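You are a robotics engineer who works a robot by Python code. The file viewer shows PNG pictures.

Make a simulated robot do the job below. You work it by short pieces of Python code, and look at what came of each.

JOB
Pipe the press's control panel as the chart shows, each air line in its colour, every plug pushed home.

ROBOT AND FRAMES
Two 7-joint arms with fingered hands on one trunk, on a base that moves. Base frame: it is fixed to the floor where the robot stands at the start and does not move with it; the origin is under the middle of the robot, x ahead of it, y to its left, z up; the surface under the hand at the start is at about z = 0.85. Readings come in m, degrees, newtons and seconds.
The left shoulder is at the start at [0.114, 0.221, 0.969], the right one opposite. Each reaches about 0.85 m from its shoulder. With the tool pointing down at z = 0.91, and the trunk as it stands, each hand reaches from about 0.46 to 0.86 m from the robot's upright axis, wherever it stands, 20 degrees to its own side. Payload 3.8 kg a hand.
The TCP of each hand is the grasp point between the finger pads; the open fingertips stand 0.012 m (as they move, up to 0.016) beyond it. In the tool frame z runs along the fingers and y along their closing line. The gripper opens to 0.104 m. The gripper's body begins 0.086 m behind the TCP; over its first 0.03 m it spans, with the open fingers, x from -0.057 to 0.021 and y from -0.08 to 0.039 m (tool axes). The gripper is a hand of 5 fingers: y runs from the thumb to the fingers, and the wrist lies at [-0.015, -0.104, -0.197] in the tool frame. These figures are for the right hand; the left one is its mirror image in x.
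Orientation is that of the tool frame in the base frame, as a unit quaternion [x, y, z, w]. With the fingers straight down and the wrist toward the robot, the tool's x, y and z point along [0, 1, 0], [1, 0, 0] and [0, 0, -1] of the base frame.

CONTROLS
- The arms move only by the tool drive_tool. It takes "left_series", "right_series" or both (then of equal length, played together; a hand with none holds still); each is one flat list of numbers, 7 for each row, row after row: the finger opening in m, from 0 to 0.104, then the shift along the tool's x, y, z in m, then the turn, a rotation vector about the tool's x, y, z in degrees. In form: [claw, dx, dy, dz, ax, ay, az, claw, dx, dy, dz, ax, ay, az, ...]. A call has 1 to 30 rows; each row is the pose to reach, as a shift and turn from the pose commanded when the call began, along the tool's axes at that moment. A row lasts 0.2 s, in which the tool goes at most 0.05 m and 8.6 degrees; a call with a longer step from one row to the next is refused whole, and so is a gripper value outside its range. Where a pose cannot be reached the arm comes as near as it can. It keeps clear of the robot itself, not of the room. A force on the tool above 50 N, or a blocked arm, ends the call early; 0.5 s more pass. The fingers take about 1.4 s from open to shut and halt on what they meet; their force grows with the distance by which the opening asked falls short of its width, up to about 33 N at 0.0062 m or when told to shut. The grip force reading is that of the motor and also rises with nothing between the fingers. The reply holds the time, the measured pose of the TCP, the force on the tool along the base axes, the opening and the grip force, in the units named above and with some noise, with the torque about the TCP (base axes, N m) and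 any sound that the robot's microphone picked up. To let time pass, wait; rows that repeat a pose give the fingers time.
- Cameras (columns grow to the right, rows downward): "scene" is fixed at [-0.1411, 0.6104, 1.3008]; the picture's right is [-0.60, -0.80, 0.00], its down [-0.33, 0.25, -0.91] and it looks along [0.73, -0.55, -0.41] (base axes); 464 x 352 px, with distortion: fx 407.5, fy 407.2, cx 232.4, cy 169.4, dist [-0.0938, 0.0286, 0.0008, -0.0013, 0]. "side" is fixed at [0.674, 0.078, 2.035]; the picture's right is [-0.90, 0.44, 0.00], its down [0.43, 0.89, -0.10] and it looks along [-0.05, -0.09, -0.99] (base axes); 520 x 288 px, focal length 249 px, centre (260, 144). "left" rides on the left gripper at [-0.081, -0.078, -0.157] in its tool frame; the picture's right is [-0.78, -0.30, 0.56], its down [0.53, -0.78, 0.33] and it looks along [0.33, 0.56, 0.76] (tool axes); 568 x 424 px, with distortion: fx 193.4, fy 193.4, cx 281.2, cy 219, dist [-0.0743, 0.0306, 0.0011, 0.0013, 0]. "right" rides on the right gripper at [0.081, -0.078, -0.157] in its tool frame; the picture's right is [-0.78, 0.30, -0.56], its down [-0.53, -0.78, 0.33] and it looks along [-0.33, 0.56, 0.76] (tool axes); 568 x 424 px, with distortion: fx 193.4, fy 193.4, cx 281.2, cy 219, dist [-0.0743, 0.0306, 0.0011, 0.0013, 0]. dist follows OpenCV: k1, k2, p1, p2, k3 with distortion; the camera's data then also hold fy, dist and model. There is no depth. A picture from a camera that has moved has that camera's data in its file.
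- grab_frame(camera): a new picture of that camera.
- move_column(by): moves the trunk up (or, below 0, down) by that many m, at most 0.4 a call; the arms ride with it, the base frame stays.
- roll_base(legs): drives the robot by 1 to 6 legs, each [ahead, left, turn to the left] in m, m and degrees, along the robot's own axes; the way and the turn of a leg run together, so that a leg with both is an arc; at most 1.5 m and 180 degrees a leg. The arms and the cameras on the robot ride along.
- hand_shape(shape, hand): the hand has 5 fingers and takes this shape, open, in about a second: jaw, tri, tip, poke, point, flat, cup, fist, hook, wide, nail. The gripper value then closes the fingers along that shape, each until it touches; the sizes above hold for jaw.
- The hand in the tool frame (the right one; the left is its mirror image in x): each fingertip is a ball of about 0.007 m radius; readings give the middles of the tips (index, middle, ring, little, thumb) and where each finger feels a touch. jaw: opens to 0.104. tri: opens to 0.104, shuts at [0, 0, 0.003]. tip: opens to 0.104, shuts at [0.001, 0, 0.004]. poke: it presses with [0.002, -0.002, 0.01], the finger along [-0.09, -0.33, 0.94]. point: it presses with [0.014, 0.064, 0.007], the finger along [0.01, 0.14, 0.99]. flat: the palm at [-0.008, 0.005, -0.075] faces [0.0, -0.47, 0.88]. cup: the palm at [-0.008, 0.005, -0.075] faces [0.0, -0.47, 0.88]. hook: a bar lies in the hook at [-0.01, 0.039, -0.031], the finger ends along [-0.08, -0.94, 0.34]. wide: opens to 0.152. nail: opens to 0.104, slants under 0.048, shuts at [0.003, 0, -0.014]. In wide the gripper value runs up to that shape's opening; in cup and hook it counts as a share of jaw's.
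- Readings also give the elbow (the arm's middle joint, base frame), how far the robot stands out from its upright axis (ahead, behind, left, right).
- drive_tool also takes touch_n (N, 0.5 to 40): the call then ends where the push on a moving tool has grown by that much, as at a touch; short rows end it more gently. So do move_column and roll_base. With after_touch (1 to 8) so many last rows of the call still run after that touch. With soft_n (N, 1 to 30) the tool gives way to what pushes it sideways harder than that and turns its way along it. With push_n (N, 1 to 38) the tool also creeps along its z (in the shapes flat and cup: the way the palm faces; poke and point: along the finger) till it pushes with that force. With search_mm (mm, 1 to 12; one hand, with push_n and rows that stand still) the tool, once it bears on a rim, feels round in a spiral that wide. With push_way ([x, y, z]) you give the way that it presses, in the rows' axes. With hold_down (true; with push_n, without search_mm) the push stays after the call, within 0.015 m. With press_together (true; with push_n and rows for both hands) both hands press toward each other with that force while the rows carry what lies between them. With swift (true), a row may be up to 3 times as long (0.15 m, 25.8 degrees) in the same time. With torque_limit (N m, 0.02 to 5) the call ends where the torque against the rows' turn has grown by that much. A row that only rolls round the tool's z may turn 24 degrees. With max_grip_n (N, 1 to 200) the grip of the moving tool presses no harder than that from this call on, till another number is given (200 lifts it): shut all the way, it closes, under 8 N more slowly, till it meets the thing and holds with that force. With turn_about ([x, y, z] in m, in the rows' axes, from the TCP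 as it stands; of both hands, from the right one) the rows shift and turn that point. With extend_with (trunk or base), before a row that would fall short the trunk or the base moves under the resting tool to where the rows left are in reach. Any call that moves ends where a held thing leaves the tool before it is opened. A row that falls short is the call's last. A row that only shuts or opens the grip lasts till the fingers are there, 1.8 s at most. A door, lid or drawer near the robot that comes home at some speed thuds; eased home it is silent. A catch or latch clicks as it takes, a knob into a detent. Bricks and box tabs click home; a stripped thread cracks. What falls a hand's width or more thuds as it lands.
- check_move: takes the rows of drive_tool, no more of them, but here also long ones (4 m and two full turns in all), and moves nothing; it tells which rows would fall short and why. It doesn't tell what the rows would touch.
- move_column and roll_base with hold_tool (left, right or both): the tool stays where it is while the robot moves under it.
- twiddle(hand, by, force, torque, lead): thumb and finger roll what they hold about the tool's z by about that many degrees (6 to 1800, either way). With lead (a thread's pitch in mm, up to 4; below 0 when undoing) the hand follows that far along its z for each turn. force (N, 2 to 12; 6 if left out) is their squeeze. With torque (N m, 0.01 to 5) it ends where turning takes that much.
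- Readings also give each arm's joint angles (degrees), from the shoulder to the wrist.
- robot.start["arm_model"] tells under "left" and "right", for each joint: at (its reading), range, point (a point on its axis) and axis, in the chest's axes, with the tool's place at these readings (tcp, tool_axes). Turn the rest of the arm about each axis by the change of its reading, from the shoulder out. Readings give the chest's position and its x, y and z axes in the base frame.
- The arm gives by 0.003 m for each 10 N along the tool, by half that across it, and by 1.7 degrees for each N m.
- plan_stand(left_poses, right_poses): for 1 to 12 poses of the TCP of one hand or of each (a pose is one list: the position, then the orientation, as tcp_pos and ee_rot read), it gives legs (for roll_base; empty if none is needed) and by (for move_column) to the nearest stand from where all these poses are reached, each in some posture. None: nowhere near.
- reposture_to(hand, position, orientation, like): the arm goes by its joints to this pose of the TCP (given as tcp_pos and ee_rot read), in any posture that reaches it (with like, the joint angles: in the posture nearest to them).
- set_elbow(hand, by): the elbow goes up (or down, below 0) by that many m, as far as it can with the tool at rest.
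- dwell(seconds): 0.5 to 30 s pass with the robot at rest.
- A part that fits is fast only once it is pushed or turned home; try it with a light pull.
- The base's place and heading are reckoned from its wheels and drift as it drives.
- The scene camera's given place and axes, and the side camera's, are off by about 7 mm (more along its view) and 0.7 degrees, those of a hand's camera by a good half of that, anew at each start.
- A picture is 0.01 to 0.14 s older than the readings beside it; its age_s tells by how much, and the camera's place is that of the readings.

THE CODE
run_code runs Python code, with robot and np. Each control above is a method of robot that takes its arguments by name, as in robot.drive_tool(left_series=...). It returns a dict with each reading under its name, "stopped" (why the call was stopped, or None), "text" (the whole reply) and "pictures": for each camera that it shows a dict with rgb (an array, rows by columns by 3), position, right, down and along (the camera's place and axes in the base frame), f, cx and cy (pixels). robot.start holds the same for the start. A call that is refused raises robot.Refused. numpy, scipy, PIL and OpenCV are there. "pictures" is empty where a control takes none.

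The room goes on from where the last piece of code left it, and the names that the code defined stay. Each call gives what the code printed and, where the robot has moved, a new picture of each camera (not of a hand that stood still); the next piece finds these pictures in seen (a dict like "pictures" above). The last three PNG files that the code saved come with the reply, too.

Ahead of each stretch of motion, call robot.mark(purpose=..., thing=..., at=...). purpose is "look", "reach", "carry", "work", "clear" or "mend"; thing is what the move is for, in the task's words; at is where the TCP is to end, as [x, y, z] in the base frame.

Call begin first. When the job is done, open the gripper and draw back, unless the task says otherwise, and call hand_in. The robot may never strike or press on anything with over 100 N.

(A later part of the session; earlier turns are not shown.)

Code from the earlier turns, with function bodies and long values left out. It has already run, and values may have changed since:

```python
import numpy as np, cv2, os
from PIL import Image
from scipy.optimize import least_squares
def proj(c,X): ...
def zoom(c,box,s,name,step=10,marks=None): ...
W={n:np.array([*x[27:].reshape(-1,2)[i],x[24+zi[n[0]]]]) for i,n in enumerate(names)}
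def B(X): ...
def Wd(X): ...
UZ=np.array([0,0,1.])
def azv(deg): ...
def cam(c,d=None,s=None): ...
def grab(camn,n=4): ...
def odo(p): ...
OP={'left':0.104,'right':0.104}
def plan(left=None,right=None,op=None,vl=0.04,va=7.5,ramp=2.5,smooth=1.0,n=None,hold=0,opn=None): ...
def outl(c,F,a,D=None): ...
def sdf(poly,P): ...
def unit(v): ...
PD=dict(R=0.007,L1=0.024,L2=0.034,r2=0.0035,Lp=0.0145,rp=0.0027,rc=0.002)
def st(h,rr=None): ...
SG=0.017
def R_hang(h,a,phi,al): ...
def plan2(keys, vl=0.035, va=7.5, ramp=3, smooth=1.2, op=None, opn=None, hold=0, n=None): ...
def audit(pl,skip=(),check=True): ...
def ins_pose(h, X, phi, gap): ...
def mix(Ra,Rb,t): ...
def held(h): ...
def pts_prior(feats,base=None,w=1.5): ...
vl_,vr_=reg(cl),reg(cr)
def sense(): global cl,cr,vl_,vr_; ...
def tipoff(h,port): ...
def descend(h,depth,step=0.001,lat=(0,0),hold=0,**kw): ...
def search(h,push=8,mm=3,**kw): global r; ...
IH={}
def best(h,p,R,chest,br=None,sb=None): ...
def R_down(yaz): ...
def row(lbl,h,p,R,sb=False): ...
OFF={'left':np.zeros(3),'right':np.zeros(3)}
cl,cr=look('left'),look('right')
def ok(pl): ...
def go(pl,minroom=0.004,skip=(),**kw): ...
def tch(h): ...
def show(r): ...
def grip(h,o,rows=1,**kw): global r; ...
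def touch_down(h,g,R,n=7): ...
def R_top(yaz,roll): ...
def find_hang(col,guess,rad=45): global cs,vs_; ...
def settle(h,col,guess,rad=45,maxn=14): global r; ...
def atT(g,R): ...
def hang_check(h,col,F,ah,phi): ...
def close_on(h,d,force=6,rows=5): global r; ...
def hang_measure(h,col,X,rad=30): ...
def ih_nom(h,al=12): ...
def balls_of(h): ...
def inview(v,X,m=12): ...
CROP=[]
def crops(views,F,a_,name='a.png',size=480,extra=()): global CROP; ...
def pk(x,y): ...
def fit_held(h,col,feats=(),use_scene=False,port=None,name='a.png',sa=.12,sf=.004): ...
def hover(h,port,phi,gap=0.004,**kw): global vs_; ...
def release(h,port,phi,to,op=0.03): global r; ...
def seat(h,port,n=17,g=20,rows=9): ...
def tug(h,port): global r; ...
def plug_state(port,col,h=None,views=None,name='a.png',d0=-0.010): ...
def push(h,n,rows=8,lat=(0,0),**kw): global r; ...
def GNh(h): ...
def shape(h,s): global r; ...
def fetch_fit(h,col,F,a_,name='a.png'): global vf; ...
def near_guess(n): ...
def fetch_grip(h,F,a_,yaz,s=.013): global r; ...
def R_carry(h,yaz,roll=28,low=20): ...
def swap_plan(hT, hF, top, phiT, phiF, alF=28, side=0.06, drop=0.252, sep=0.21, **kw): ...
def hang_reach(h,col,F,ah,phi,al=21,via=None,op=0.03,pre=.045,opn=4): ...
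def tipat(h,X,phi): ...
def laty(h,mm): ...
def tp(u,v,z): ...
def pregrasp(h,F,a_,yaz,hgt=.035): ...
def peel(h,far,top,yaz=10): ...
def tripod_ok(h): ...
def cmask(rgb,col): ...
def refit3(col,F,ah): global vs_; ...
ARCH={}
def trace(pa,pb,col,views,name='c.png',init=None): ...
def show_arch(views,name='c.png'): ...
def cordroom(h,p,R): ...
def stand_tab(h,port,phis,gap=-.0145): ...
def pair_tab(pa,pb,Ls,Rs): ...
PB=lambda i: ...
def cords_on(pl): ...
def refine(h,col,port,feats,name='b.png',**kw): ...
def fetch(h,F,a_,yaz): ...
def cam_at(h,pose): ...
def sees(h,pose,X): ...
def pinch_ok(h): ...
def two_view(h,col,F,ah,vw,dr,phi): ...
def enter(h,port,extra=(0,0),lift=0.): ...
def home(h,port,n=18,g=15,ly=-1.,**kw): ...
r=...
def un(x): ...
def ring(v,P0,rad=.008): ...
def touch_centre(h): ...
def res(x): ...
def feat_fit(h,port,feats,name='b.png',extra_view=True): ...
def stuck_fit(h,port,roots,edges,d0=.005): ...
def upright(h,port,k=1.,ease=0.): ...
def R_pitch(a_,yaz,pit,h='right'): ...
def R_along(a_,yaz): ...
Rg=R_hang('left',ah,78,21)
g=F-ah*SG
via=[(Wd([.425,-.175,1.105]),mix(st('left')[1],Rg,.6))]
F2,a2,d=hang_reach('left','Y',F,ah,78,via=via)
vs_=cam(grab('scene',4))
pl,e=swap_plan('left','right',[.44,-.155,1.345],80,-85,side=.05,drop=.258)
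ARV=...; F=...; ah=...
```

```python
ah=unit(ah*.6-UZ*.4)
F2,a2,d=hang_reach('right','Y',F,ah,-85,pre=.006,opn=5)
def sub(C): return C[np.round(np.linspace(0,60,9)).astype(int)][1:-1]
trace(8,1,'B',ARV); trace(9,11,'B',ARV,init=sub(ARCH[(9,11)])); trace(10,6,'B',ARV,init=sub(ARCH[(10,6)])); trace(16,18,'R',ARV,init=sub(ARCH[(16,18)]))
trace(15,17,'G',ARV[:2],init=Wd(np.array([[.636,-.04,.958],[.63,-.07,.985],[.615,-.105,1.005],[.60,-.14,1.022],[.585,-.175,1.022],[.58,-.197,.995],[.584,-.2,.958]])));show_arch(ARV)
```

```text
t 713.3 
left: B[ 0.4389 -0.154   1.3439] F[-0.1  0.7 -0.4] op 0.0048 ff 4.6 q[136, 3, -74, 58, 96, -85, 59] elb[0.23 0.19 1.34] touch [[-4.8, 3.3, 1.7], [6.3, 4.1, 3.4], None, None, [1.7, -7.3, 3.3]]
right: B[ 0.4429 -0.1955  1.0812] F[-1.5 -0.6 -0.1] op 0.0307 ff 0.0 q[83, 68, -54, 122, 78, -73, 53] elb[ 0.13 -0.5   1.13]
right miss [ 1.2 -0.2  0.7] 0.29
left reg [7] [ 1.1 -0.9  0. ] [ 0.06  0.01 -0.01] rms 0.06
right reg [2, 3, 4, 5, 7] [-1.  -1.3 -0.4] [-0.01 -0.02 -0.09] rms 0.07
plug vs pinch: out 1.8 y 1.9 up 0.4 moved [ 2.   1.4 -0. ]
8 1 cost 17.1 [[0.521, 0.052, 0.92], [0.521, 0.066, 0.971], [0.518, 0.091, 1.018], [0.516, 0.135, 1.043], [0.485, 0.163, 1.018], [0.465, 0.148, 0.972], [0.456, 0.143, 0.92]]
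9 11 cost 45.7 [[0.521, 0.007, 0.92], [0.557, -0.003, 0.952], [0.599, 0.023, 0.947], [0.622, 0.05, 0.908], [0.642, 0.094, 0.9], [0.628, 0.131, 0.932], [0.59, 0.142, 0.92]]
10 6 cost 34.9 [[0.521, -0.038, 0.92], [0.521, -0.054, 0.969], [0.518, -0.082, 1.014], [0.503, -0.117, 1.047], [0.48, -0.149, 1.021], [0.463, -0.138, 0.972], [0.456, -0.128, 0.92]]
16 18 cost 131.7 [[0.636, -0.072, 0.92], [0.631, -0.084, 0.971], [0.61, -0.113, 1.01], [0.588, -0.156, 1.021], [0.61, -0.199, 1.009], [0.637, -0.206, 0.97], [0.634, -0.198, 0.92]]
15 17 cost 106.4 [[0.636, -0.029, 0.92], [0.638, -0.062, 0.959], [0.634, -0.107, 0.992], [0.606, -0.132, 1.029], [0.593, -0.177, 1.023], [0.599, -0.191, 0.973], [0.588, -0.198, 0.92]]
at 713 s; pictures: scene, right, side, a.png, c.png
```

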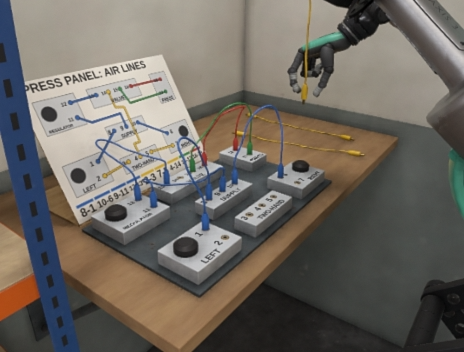

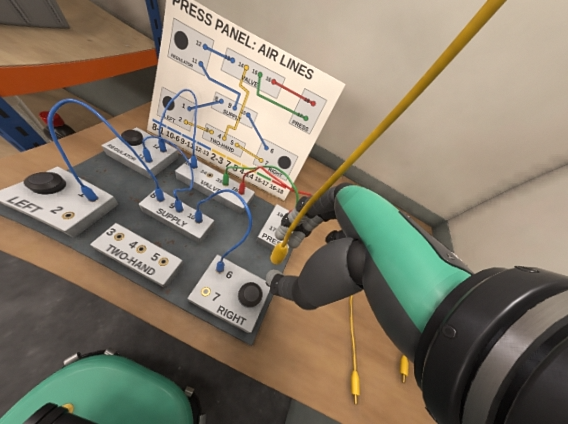

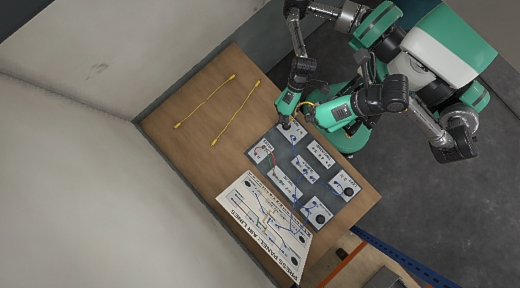

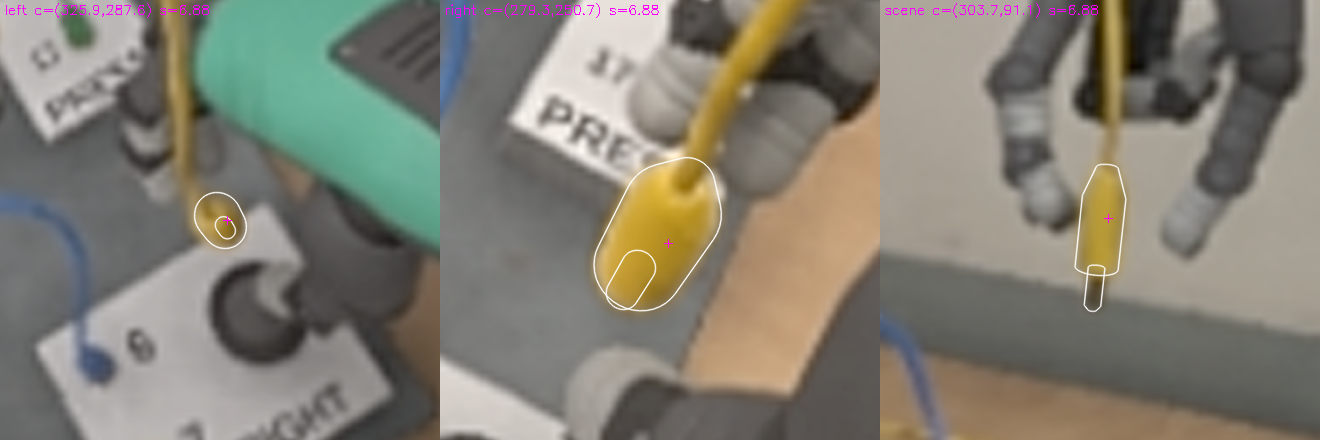

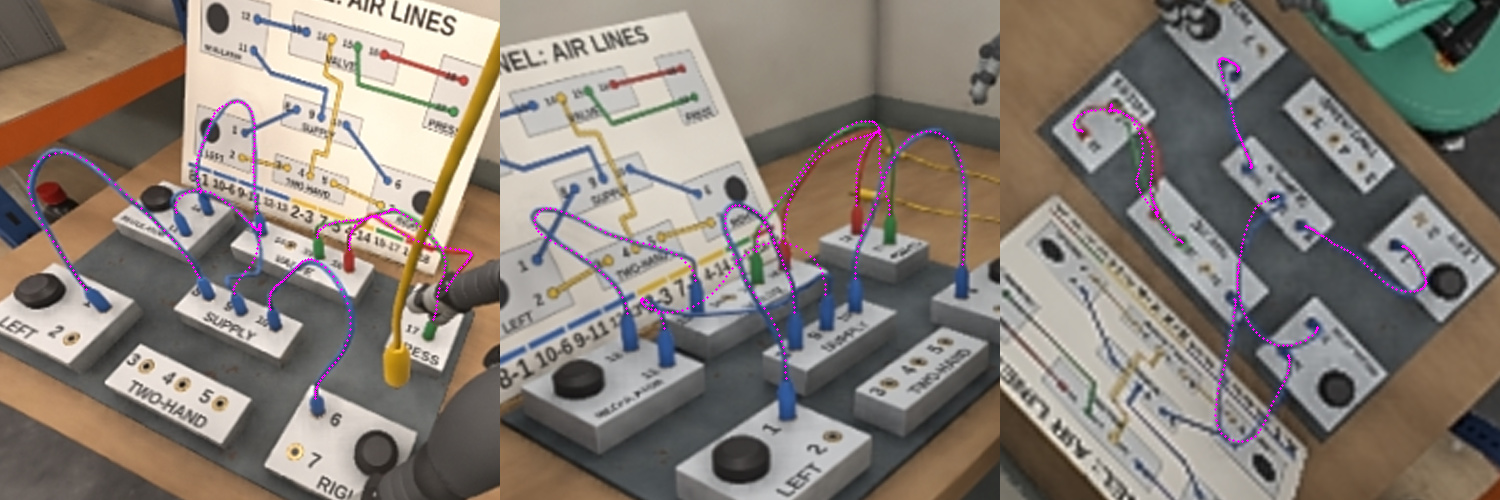

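```python
close_on('right',d,rows=6)
ih_nom('right',13); sense(); vs_=cam(grab('scene',4)); fit_held('right','Y',use_scene=True,name='b.png'); print(touch_centre('right')*1e3 if tripod_ok('right') else 'NO TRIPOD')
trace(9,11,'B',ARV,init=Wd(np.array([[.535,.003,.945],[.565,.0,.93],[.595,.02,.90],[.615,.055,.893],[.635,.09,.90],[.63,.125,.925],[.605,.14,.94]]))); show_arch(ARV)
ih_nom('left',10); IH['right']=(IH['right'][0],unit(np.array([-.22,-.06,.97]))); IH['left']=(IH['left'][0],unit(np.array([.19,-.07,.97])))
stand_tab('right',14,(-30,-45,-60,-75,-90,-105,-120)); stand_tab('left',4,(45,60,75,90,105)); pair_tab(4,14,(45,60,75,90),(-45,-60,-75,-90))
```

```text
t 716.3 
left: B[ 0.4389 -0.1542  1.3437] F[ 0.4  0.1 -0.7] op 0.0048 ff 3.9 q[136, 3, -74, 58, 96, -85, 59] elb[0.23 0.19 1.34] touch [[-5.5, 2.7, 1.7], [5.8, 3.9, 4.3], None, None, [1.0, -8.0, 3.0]]
right: B[ 0.443  -0.1942  1.0805] F[-0.2 -0.   0. ] op 0.0046 ff 6.0 q[83, 68, -54, 121, 78, -73, 53] elb[ 0.13 -0.5   1.13] touch [[7.0, 6.3, 2.2], [-3.3, 5.0, 9.3], None, None, [0.6, -6.5, 3.8]]
tips [[8.9, 10.8, 4.0], [-7.9, 7.9, 4.0], [0.5, -12.3, 3.3]]
left reg [7] [ 1.1 -0.9  0. ] [ 0.06  0.01 -0.01] rms 0.06
right reg [2, 3, 4, 5, 7] [ 0.   0.2 -0.4] [ 0.   -0.01 -0.02] rms 0.06
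right grip pt [ 1.2 -0.1  4.6] dir in tool [-0.246 -0.067  0.967] world [-0.024  0.06  -0.998] tip-port  []
[2.2239 0.7314 5.1   ]
9 11 cost 28.2 [[0.521, 0.007, 0.92], [0.558, 0.005, 0.923], [0.585, 0.025, 0.889], [0.627, 0.055, 0.888], [0.646, 0.099, 0.902], [0.626, 0.133, 0.934], [0.59, 0.142, 0.92]]
right 14 -30 {'blocks': 21, 'chart': 37, 'plugs': 6} cord 1 joint -99 None
right 14 -45 {'blocks': 21, 'chart': 41, 'plugs': 10} cord 9 joint 27 [ 91.   5. -88.  32. 112. -51. -23.]
right 14 -60 {'blocks': 21, 'chart': 47, 'plugs': 16} cord 15 joint 35 [ 93.  12. -92.  50.  94. -42.  10.]
right 14 -75 {'blocks': 21, 'plugs': 12} cord 2 joint 37 [ 91.  14. -88.  59.  69. -46.  41.]
right 14 -90 {'blocks': 21, 'plugs': 9} cord -3 joint 36 [ 90.  13. -88.  63.  54. -54.  65.]
right 14 -105 {'blocks': 21, 'plugs': 10} cord -4 joint 32 [ 92.   9. -91.  62.  48. -63.  84.]
right 14 -120 {'blocks': 21, 'plugs': 6} cord -4 joint 25 [ 92.   3. -91.  57.  45. -73.  97.]
left 4 45 {'blocks': 20, 'plugs': 46} cord 39 joint 29 [ 83.  51. -83. 115.  74. -47.  24.]
left 4 60 {'blocks': 20} cord 46 joint 23 [ 89.  51. -91. 121.  57. -50.  53.]
left 4 75 {'blocks': 20} cord 54 joint 19 [ 95.  48. -98. 125.  46. -58.  79.]
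left 4 90 {'blocks': 20} cord 63 joint 18 [  99.   43. -102.  126.   42.  -70.   99.]
left 4 105 {'blocks': 20} cord 65 joint 19 [ 101.   35. -104.  124.   43.  -82.  115.]
45 [100, 84, 77, 74]
60 [105, 94, 87, 78]
75 [105, 98, 97, 79]
90 [108, 99, 101, 82]
at 716 s; pictures: scene, right, side, b.png, c.png
```

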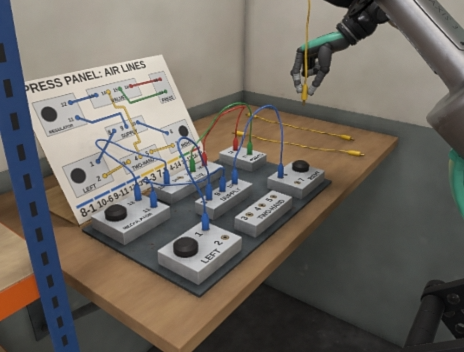

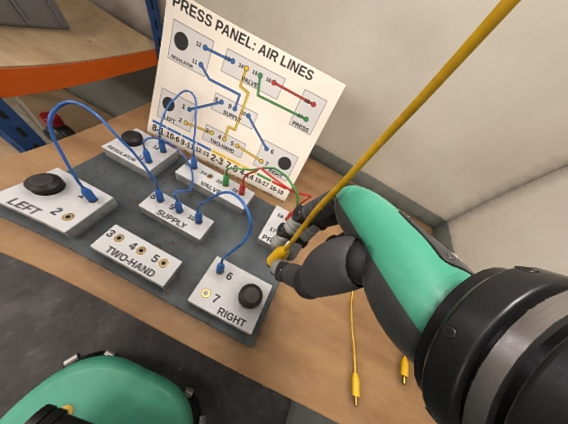

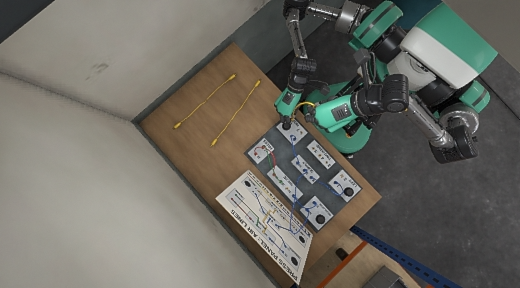

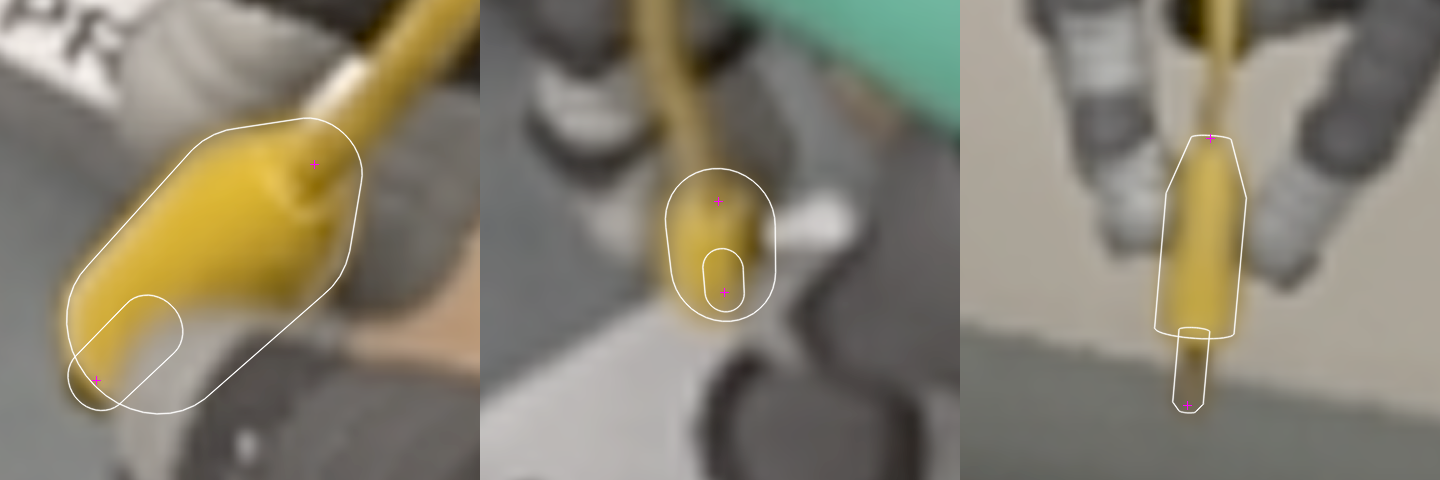

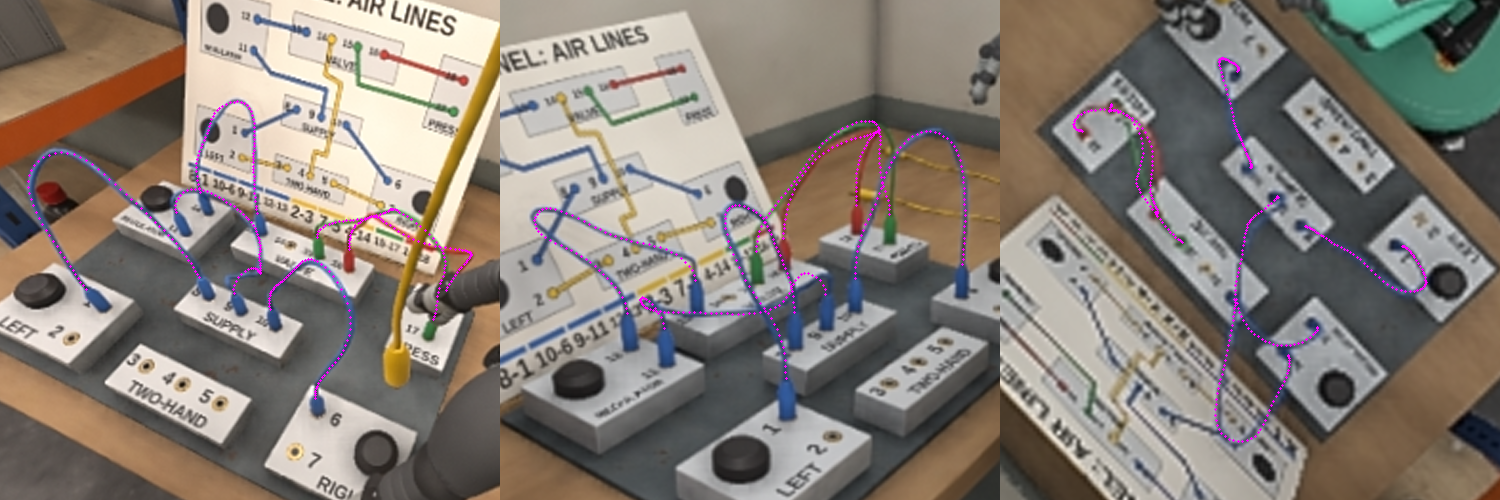

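```python
for h in ('left','right'): print(h,B(st(h)[0]).round(3),IH[h][0].round(4),IH[h][1].round(3),OP[h])
stand_tab('left',4,[40,50,60,70,80]); stand_tab('right',14,[-50,-60,-70,-80])
pair_tab(4,14,[45,55,65],[-50,-60,-70])
s=grab('scene',2); Image.fromarray(s['rgb']).resize((928,704),Image.BICUBIC).save('a.png')
s=grab('side',2); Image.fromarray(s['rgb']).resize((1040,576),Image.BICUBIC).save('b.png')
for k,C in ARCH.items(): print(k,B(C)[::max(1,len(C)//8)].round(3).tolist())
```

```text
left [ 0.439 -0.154  1.344] [0.002  0.002  0.0212] [ 0.192 -0.071  0.979] 0.0
right [ 0.444 -0.194  1.081] [-0.0029 -0.0013  0.021 ] [-0.221 -0.06   0.973] 0.0
left 4 40 {'blocks': 20, 'plugs': 45} cord 38 joint 31 [ 81.  50. -81. 112.  80. -48.  15.]
left 4 50 {'blocks': 20, 'plugs': 47} cord 40 joint 26 [ 84.  51. -85. 117.  68. -47.  34.]
left 4 60 {'blocks': 20} cord 46 joint 23 [ 89.  51. -91. 121.  57. -50.  53.]
left 4 70 {'blocks': 20} cord 52 joint 20 [ 93.  50. -96. 124.  49. -55.  71.]
left 4 80 {'blocks': 20} cord 57 joint 18 [  97.   47. -100.  125.   44.  -62.   86.]
right 14 -50 {'blocks': 21, 'chart': 43, 'plugs': 12} cord 11 joint 31 [ 93.   8. -92.  40. 109. -47. -12.]
right 14 -60 {'blocks': 21, 'chart': 47, 'plugs': 16} cord 15 joint 35 [ 93.  12. -92.  50.  94. -42.  10.]
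right 14 -70 {'blocks': 21, 'plugs': 14} cord 6 joint 37 [ 92.  14. -92.  57.  78. -43.  32.]
right 14 -80 {'blocks': 21, 'plugs': 10} cord -1 joint 37 [ 91.  14. -90.  61.  65. -48.  51.]
45 [94, 84, 78]
55 [99, 91, 85]
65 [101, 95, 92]
(12, 13) [[0.635, 0.142, 0.92], [0.649, 0.148, 0.952], [0.68, 0.154, 0.969], [0.714, 0.163, 0.981], [0.74, 0.145, 0.991], [0.731, 0.116, 0.98], [0.702, 0.098, 0.963], [0.671, 0.08, 0.955], [0.643, 0.061, 0.939]]
(9, 11) [[0.521, 0.007, 0.92], [0.547, 0.005, 0.933], [0.566, 0.009, 0.904], [0.59, 0.028, 0.888], [0.619, 0.049, 0.887], [0.641, 0.076, 0.892], [0.645, 0.108, 0.907], [0.63, 0.13, 0.931], [0.599, 0.141, 0.936]]
(16, 18) [[0.636, -0.072, 0.92], [0.633, -0.077, 0.957], [0.626, -0.096, 0.988], [0.607, -0.116, 1.012], [0.589, -0.146, 1.021], [0.595, -0.181, 1.018], [0.618, -0.204, 1.003], [0.636, -0.207, 0.975], [0.636, -0.2, 0.94]]
(15, 17) [[0.636, -0.029, 0.92], [0.638, -0.049, 0.95], [0.636, -0.081, 0.971], [0.632, -0.111, 0.996], [0.613, -0.127, 1.023], [0.594, -0.155, 1.034], [0.595, -0.183, 1.015], [0.599, -0.191, 0.979], [0.592, -0.195, 0.941]]
(10, 6) [[0.521, -0.038, 0.92], [0.521, -0.046, 0.956], [0.519, -0.066, 0.987], [0.517, -0.084, 1.018], [0.508, -0.109, 1.044], [0.491, -0.139, 1.041], [0.476, -0.149, 1.011], [0.464, -0.14, 0.977], [0.457, -0.129, 0.942]]
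(8, 1) [[0.521, 0.052, 0.92], [0.521, 0.059, 0.956], [0.52, 0.076, 0.99], [0.517, 0.094, 1.022], [0.518, 0.125, 1.042], [0.501, 0.154, 1.037], [0.48, 0.162, 1.009], [0.466, 0.15, 0.976], [0.458, 0.142, 0.941]]
at 716 s; pictures: a.png, b.png
```

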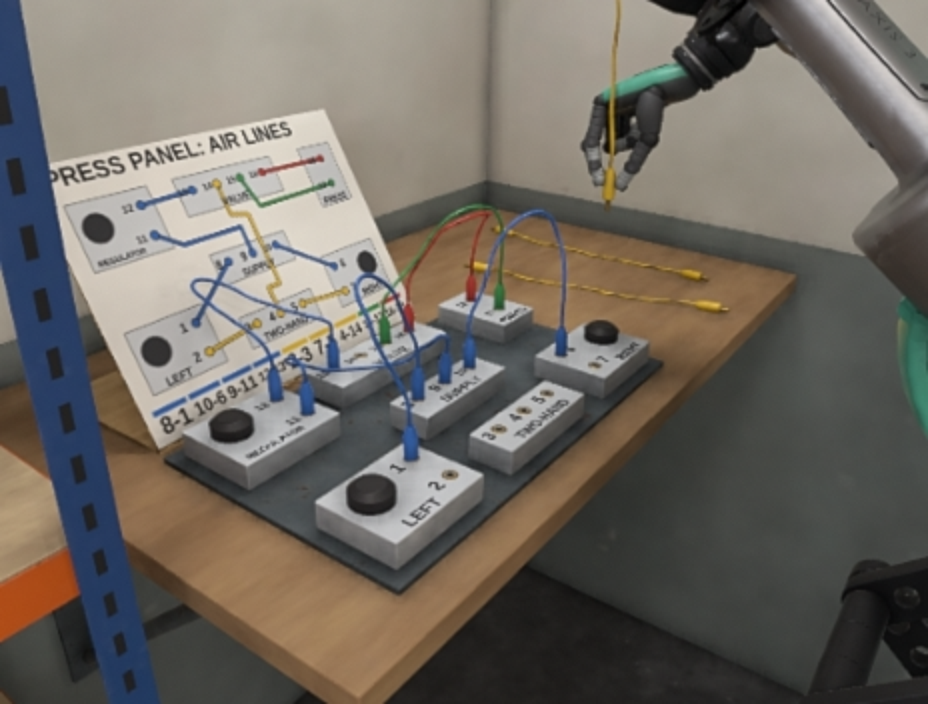

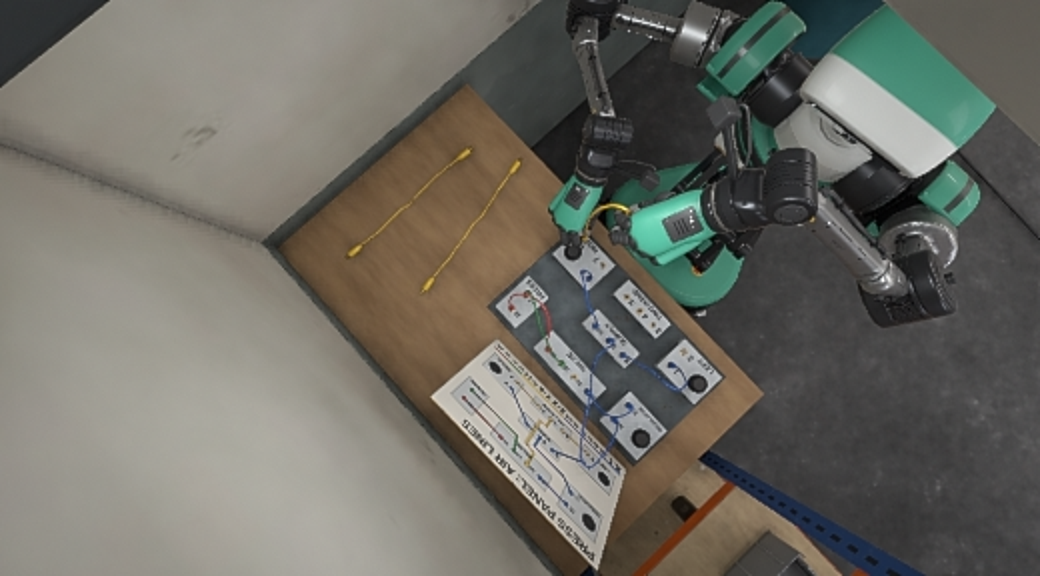

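```python
keys=[{'left':tipat('left',[.43,-.085,1.285],75),'right':tipat('right',[.49,-.16,1.095],-78)},
{'left':tipat('left',[.42,-.005,1.20],66),'right':tipat('right',[.585,-.05,1.10],-66)},
{'left':tipat('left',[.42,.008,1.08],58),'right':tipat('right',[.632,.012,1.055],-60)},
{'left':tipat('left',[.42,.008,.99],55),'right':tipat('right',PB(14)+[0,0,.085],-60)},
{'left':tipat('left',PB(4)+[0,0,.04],55),'right':tipat('right',PB(14)+[0,0,.025],-60)}]
pl=plan2(keys,vl=.03,ramp=4,hold=1); audit(pl); cords_on(pl)
print([ (B(p+R@(IH['right'][0]+IH['right'][1]*.0145))).round(3).tolist() for p,R in pl[0]['right'][::2]])
print(sees('left',keys[-1]['left'],W['p14']+UZ*.02),sees('right',keys[-1]['right'],W['p4']+UZ*.04))
```

```text
left {'wall': 454, 'rack': 248, 'bench': 109, 'blocks': 75, 'chart': 263, 'knob': 163, 'plugs': 82}
right {'wall': 249, 'rack': 340, 'bench': 95, 'blocks': 60, 'chart': 66, 'knob': 171, 'plugs': 32}
hands [80, 53, 23, 14, 7, 26, 59, 74, 78, 81, 81]
span [264, 241, 208, 193, 192, 196, 205, 214, 216, 216, 215]
left [22, 31, 34, 40, 31, 25, 23, 23]
right [23, 33, 51, 51, 39, 35, 36, 36]
rows 22 ['every row is in reach']
left cords [290, 280, 262, 241, 219, 188, 152, 105, 71, 54, 51]
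right cords [62, 62, 70, 75, 97, 115, 122, 104, 62, 36, 30]
[[0.444, -0.189, 1.047], [0.462, -0.177, 1.064], [0.498, -0.148, 1.09], [0.535, -0.107, 1.097], [0.572, -0.065, 1.096], [0.6, -0.03, 1.084], [0.622, -0.002, 1.06], [0.633, 0.011, 1.019], [0.636, 0.014, 0.966], [0.636, 0.014, 0.921], [0.636, 0.014, 0.911]]
(array([209., 211.]), 'el 33 az 179 dist 0.38') (array([-631., 1085.]), 'el 57 az 1 dist 0.22')
at 716 s; pictures: scene, side
```

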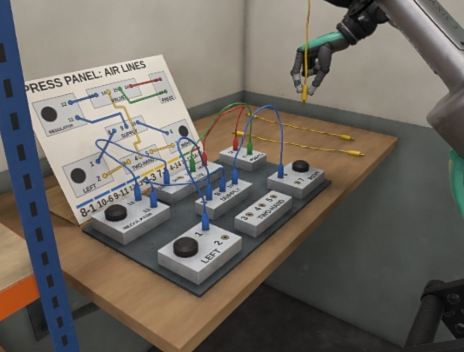

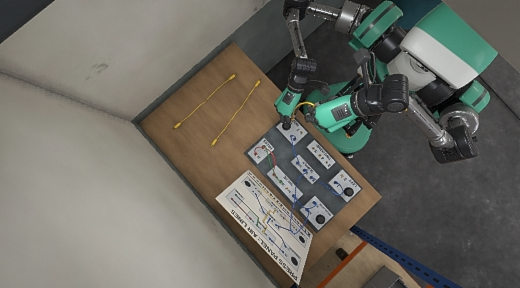

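```python
keys=[{'left':tipat('left',[.425,-.06,1.285],78),'right':tipat('right',[.49,-.16,1.095],-83)},
{'left':tipat('left',[.415,.035,1.20],72),'right':tipat('right',[.585,-.055,1.10],-75)},
{'left':tipat('left',[.415,.025,1.08],62),'right':tipat('right',[.632,.012,1.055],-63)},
{'left':tipat('left',[.42,.01,.99],56),'right':tipat('right',PB(14)+[0,0,.085],-60)},
{'left':tipat('left',PB(4)+[0,0,.04],55),'right':tipat('right',PB(14)+[0,0,.025],-60)}]
pl=plan2(keys,vl=.03,ramp=4,hold=1); audit(pl); cords_on(pl)
```

```text
left {'wall': 455, 'rack': 248, 'bench': 109, 'blocks': 75, 'chart': 263, 'knob': 163, 'plugs': 82}
right {'wall': 249, 'rack': 339, 'bench': 95, 'blocks': 60, 'chart': 66, 'knob': 171, 'plugs': 32}
hands [80, 59, 37, 37, 33, 38, 54, 76, 80, 80, 81, 81]
span [264, 248, 225, 212, 208, 209, 210, 215, 217, 216, 216, 215]
left [24, 30, 32, 36, 27, 24, 23, 23]
right [24, 34, 50, 51, 39, 36, 36, 36]
rows 23 ['every row is in reach']
left cords [290, 283, 273, 259, 245, 209, 166, 120, 82, 60, 52, 51]
right cords [62, 62, 69, 71, 86, 108, 121, 116, 82, 44, 31, 30]
at 716 s; pictures: scene, side
```

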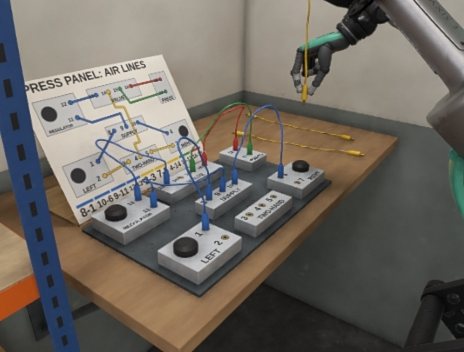

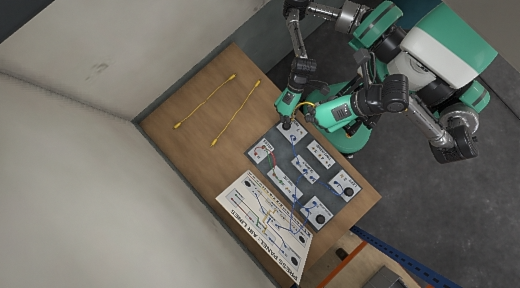

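```python
robot.mark(purpose='carry',thing='yellow air line to ports 14 and 4',at=odo(keys[-1]['right'][0]))
go(pl,max_grip_n=10); show(r)
sense(); vs_=cam(grab('scene',4))
fit_held('right','Y',port=14,name='a.png'); fit_held('left','Y',port=4,name='b.png')
print(tripod_ok('right'),tripod_ok('left'))
```

```text
hands 32
t 721.0 
left: B[0.4163 0.0108 0.9605] F[-0.5 -0.  -1.3] op 0.0059 ff 7.2 q[97, 52, -90, 120, 72, -51, 44] elb[0.2  0.41 1.15] touch [[-4.9, 3.3, 3.5], [6.1, 4.9, 3.9], None, None, [0.9, -7.2, 2.7]]
right: B[0.6375 0.0109 0.946 ] F[-0.2 -0.4 -0.7] op 0.0027 ff 10.1 q[84, 10, -64, 52, 71, -57, 10] elb[ 0.29 -0.27  1.09] touch [[6.9, 7.6, 3.4], [-4.0, 1.8, 2.1], None, None, [0.3, -4.3, 2.3]]
left miss [-2.9 -0.3 -1.1] 0.62
right miss [ 0.5 -1.7 -0.7] 0.34
t 721.0 
left: B[0.4163 0.0108 0.9605] F[-0.5 -0.  -1.3] op 0.0059 ff 7.2 q[97, 52, -90, 120, 72, -51, 44] elb[0.2  0.41 1.15] touch [[-4.9, 3.3, 3.5], [6.1, 4.9, 3.9], None, None, [0.9, -7.2, 2.7]]
right: B[0.6375 0.0109 0.946 ] F[-0.2 -0.4 -0.7] op 0.0027 ff 10.1 q[84, 10, -64, 52, 71, -57, 10] elb[ 0.29 -0.27  1.09] touch [[6.9, 7.6, 3.4], [-4.0, 1.8, 2.1], None, None, [0.3, -4.3, 2.3]]
left reg [2, 3, 4, 5, 7] [ 0.5 -1.4  1.5] [0.02 0.   0.01] rms 0.06
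right no ports
right grip pt [-1.9  2.5  3. ] dir in tool [-0.049 -0.134  0.99 ] world [-0.148  0.11  -0.983] tip-port [-2.3  2.5 26. ] []
left grip pt [2.2 1.8 3.6] dir in tool [ 0.242 -0.091  0.966] world [ 0.002  0.053 -0.999] tip-port [-2.6  3.9 41.7] []
True True
at 721 s; pictures: scene, right, left, side, a.png, b.png
```

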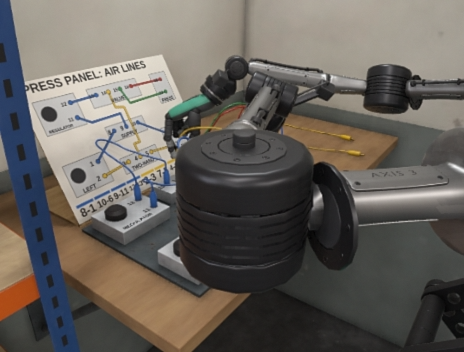

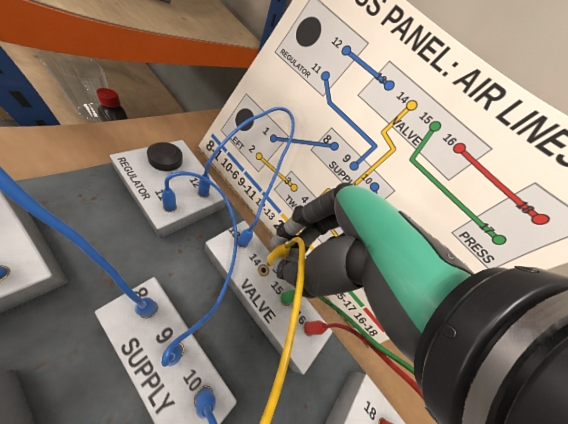

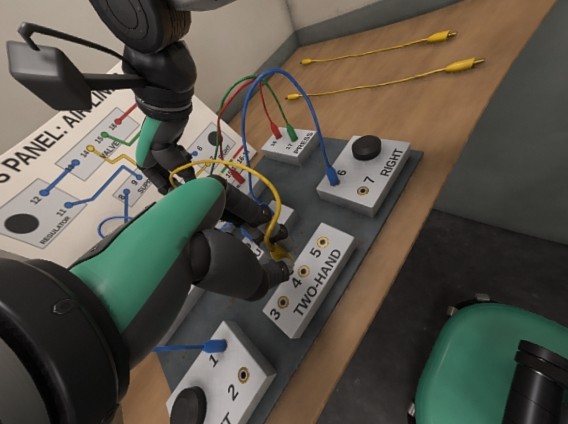

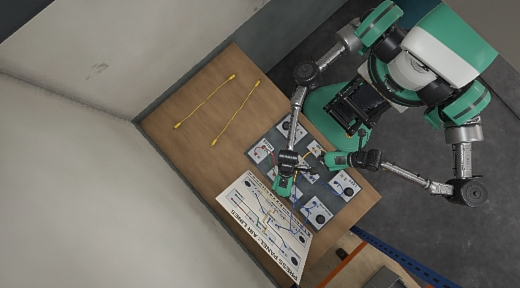

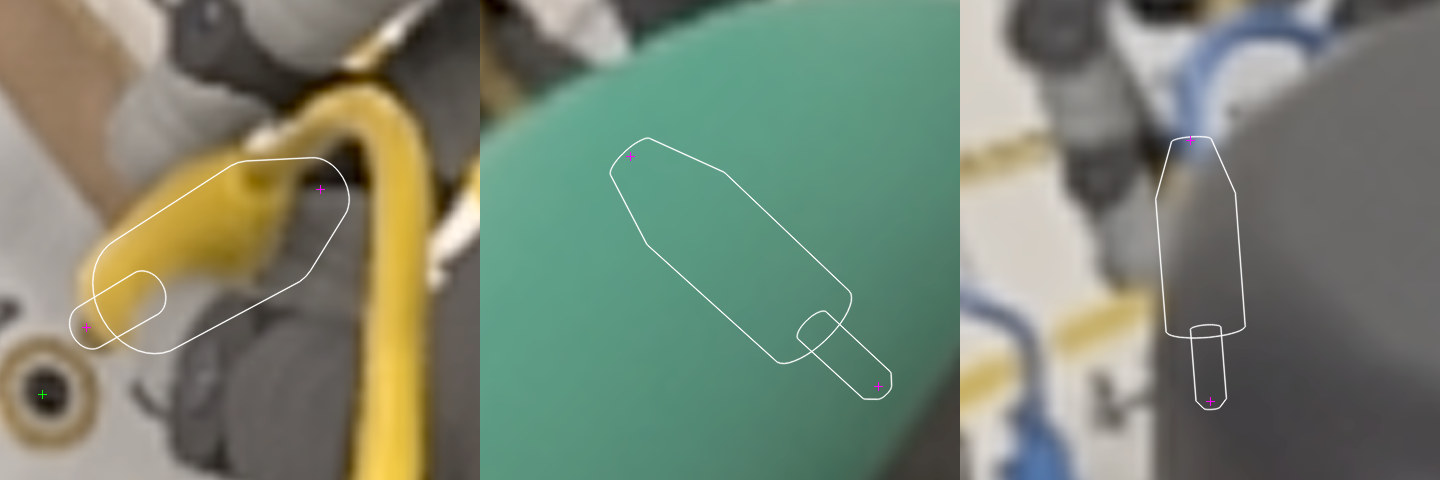

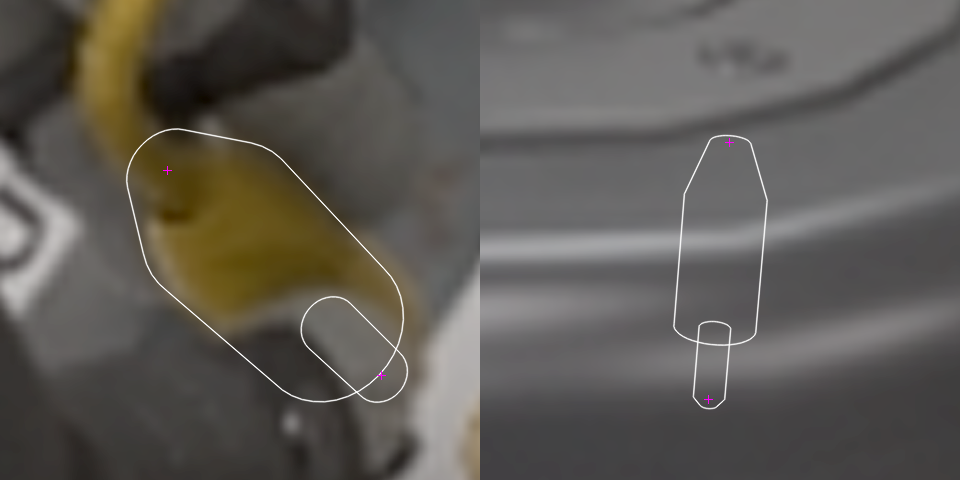

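```python
print(touch_centre('right')*1e3,touch_centre('left')*1e3,SG)
print([l for l in r['text'].split('\n') if 'fingertips' in l])
a0=unit(np.array([-.12,-.05,.99])); IH['right']=(touch_centre('right')+a0*SG,a0)
crops([vr_],*held('right'),'a.png',size=800,extra=[W['p14']])
for phi in (35,45,55,65,75,85):
    for X in ([0,0,.04],[0,0,.08],[0,.04,.04],[0,-.04,.04]):
        print(phi,X,sees('left',tipat('left',PB(4)+X,phi),W['p14']+UZ*.02))
Image.fromarray(cl['rgb']).resize((1136,848),Image.BICUBIC).save('b.png')
```

```text
[2.6905 2.1241 2.6   ] [ 1.1456 -0.1151  3.3667] 0.017
['left_fingertips: [[-0.0091, 0.0049, 0.0031], [0.0093, 0.0086, 0.0037], [0.0251, -0.0043, -0.0649], [0.0377, -0.0051, -0.0717], [0.0, -0.0132, 0.0022]]', 'right_fingertips: [[0.0098, 0.0109, 0.0046], [-0.01, 0.0005, 0.0005], [-0.0249, -0.0047, -0.0665], [-0.037, -0.0051, -0.0702], [-0.0014, -0.0085, 0.0019]]']
35 [0, 0, 0.04] (array([181., 247.]), 'el 34 az 172 dist 0.37')
35 [0, 0, 0.08] (array([197., 256.]), 'el 39 az 172 dist 0.39')
35 [0, 0.04, 0.04] (array([193., 227.]), 'el 33 az 165 dist 0.38')
35 [0, -0.04, 0.04] (array([169., 270.]), 'el 34 az 180 dist 0.37')
45 [0, 0, 0.04] (array([193., 228.]), 'el 34 az 175 dist 0.38')
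45 [0, 0, 0.08] (array([207., 238.]), 'el 38 az 175 dist 0.40')
45 [0, 0.04, 0.04] (array([205., 210.]), 'el 33 az 168 dist 0.38')
45 [0, -0.04, 0.04] (array([179., 248.]), 'el 34 az -177 dist 0.37')
55 [0, 0, 0.04] (array([205., 212.]), 'el 33 az 179 dist 0.38')
55 [0, 0, 0.08] (array([219., 223.]), 'el 38 az 179 dist 0.40')
55 [0, 0.04, 0.04] (array([220., 195.]), 'el 33 az 171 dist 0.38')
55 [0, -0.04, 0.04] (array([191., 229.]), 'el 33 az -174 dist 0.38')
65 [0, 0, 0.04] (array([219., 197.]), 'el 33 az -178 dist 0.38')
65 [0, 0, 0.08] (array([232., 208.]), 'el 38 az -178 dist 0.40')
65 [0, 0.04, 0.04] (array([235., 182.]), 'el 33 az 175 dist 0.38')
65 [0, -0.04, 0.04] (array([203., 211.]), 'el 33 az -171 dist 0.38')
75 [0, 0, 0.04] (array([234., 183.]), 'el 33 az -175 dist 0.38')
75 [0, 0, 0.08] (array([245., 196.]), 'el 38 az -175 dist 0.40')
75 [0, 0.04, 0.04] (array([251., 171.]), 'el 34 az 178 dist 0.38')
75 [0, -0.04, 0.04] (array([218., 196.]), 'el 33 az -168 dist 0.38')
85 [0, 0, 0.04] (array([251., 172.]), 'el 34 az -172 dist 0.38')
85 [0, 0, 0.08] (array([261., 186.]), 'el 38 az -172 dist 0.40')
85 [0, 0.04, 0.04] (array([269., 161.]), 'el 34 az -179 dist 0.37')
85 [0, -0.04, 0.04] (array([233., 183.]), 'el 33 az -165 dist 0.38')
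at 721 s; pictures: a.png, b.png
```

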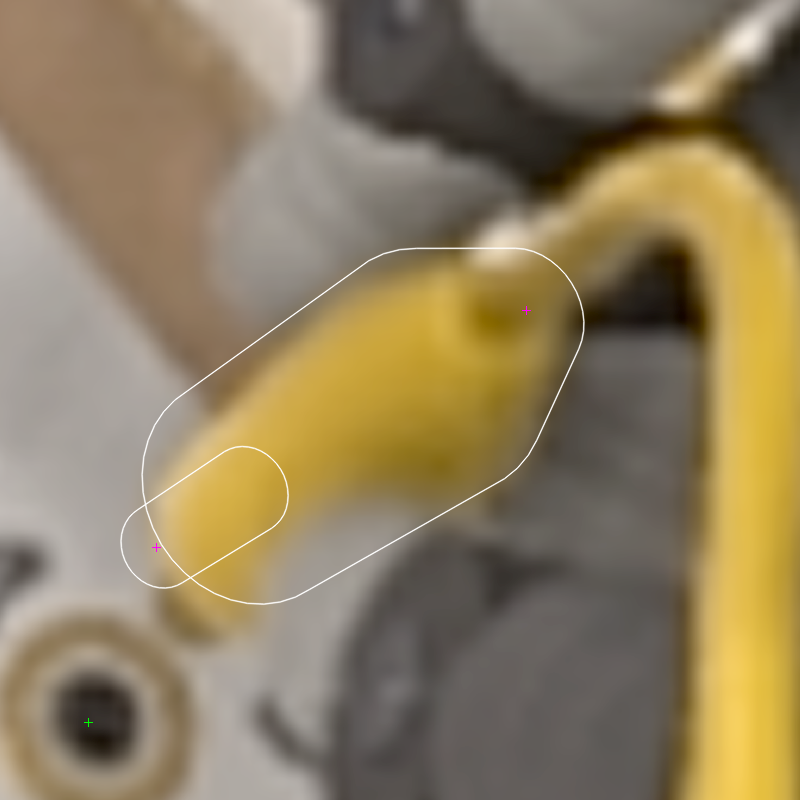

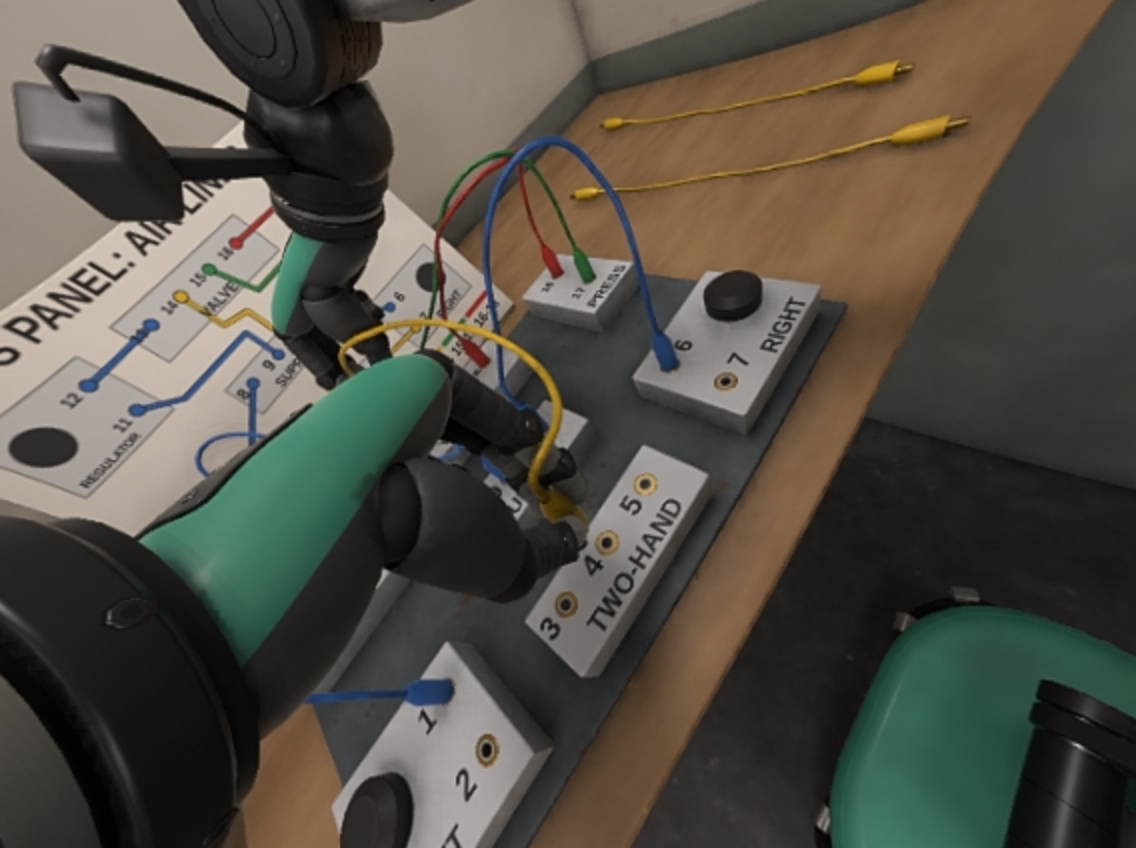

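```python
print(PD,OFF)
def own_fit(h,port,root=None,tip=None,edges=(),name='b.png',sg=.0012,size=800):
    F0,a0=held(h); p,R=st(h); G=p+R@touch_centre(h)
    fs=[(pk(*xy)[0],s,pk(*xy)[1]) for xy,s in [(x,-.034) for x in (root or [])]+[(x,.0135) for x in (tip or [])]]; es=[pk(*e) for e in edges]; vs=[c[0] for c in CROP]
    e1=unit(np.cross(a0,[1,0,0])); e2=np.cross(a0,e1)
    def un(x): a_=unit(a0+e1*x[3]+e2*x[4]); return F0-a0*SG+x[:3]*1e-3+a_*SG,a_
    def res(x):
        F,a_=un(x); q=G-F
        return np.concatenate([(proj(c,F+a_*s)[0]-uv)/.4 for c,s,uv in fs]+[sdf(outl(c,F,a_)[0],uv[None])/.35 for c,uv in es]+[(q-a_*(q@a_))/sg,x[:3]/4,x[3:]/.2])
    s=least_squares(res,np.zeros(5),x_scale=[1,1,1,.03,.03],jac=lambda x:np.array([(res(x+d)-res(x-d))/(2*d.sum()) for d in np.diag([.1,.1,.1,.003,.003])]).T)
    F,a_=un(s.x); IH[h]=(R.T@(F-p),R.T@a_); cov=np.linalg.inv(s.jac.T@s.jac)
    print(h,'grip pt',(R.T@(F-a_*SG-p)*1e3).round(1),'dir',(R.T@a_).round(3),'world',B(a_).round(3),'tip-port',tipoff(h,port).round(1),'sd',np.sqrt(np.diag(cov)).round(3),res(s.x).round(1))
    crops(vs,F,a_,name,size=size,extra=[W['p%d'%port]])
own_fit('right',14,root=[(495,312)],tip=[(195,608)],edges=[(400,272),(300,335),(222,415),(165,490),(545,385)])
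```

```text
{'R': 0.007, 'L1': 0.024, 'L2': 0.034, 'r2': 0.0035, 'Lp': 0.0145, 'rp': 0.0027, 'rc': 0.002} {'left': array([-0.0004, -0.0021,  0.001 ]), 'right': array([-0.002 ,  0.0007,  0.0001])}
right grip pt [1.4 1.5 4.3] dir [-0.225 -0.088  0.97 ] world [-0.022 -0.021 -1.   ] tip-port [-0.9  1.  24.9] sd [0.892 0.39  1.602 0.011 0.014] [ 0.1  0.4 -0.1  0.  -0.6 -0.3  0.2  0.1  0.  -0.2  0.8 -0.   0.1 -0.2 -0.5  0.5 -0.3]
at 721 s; pictures: b.png
```

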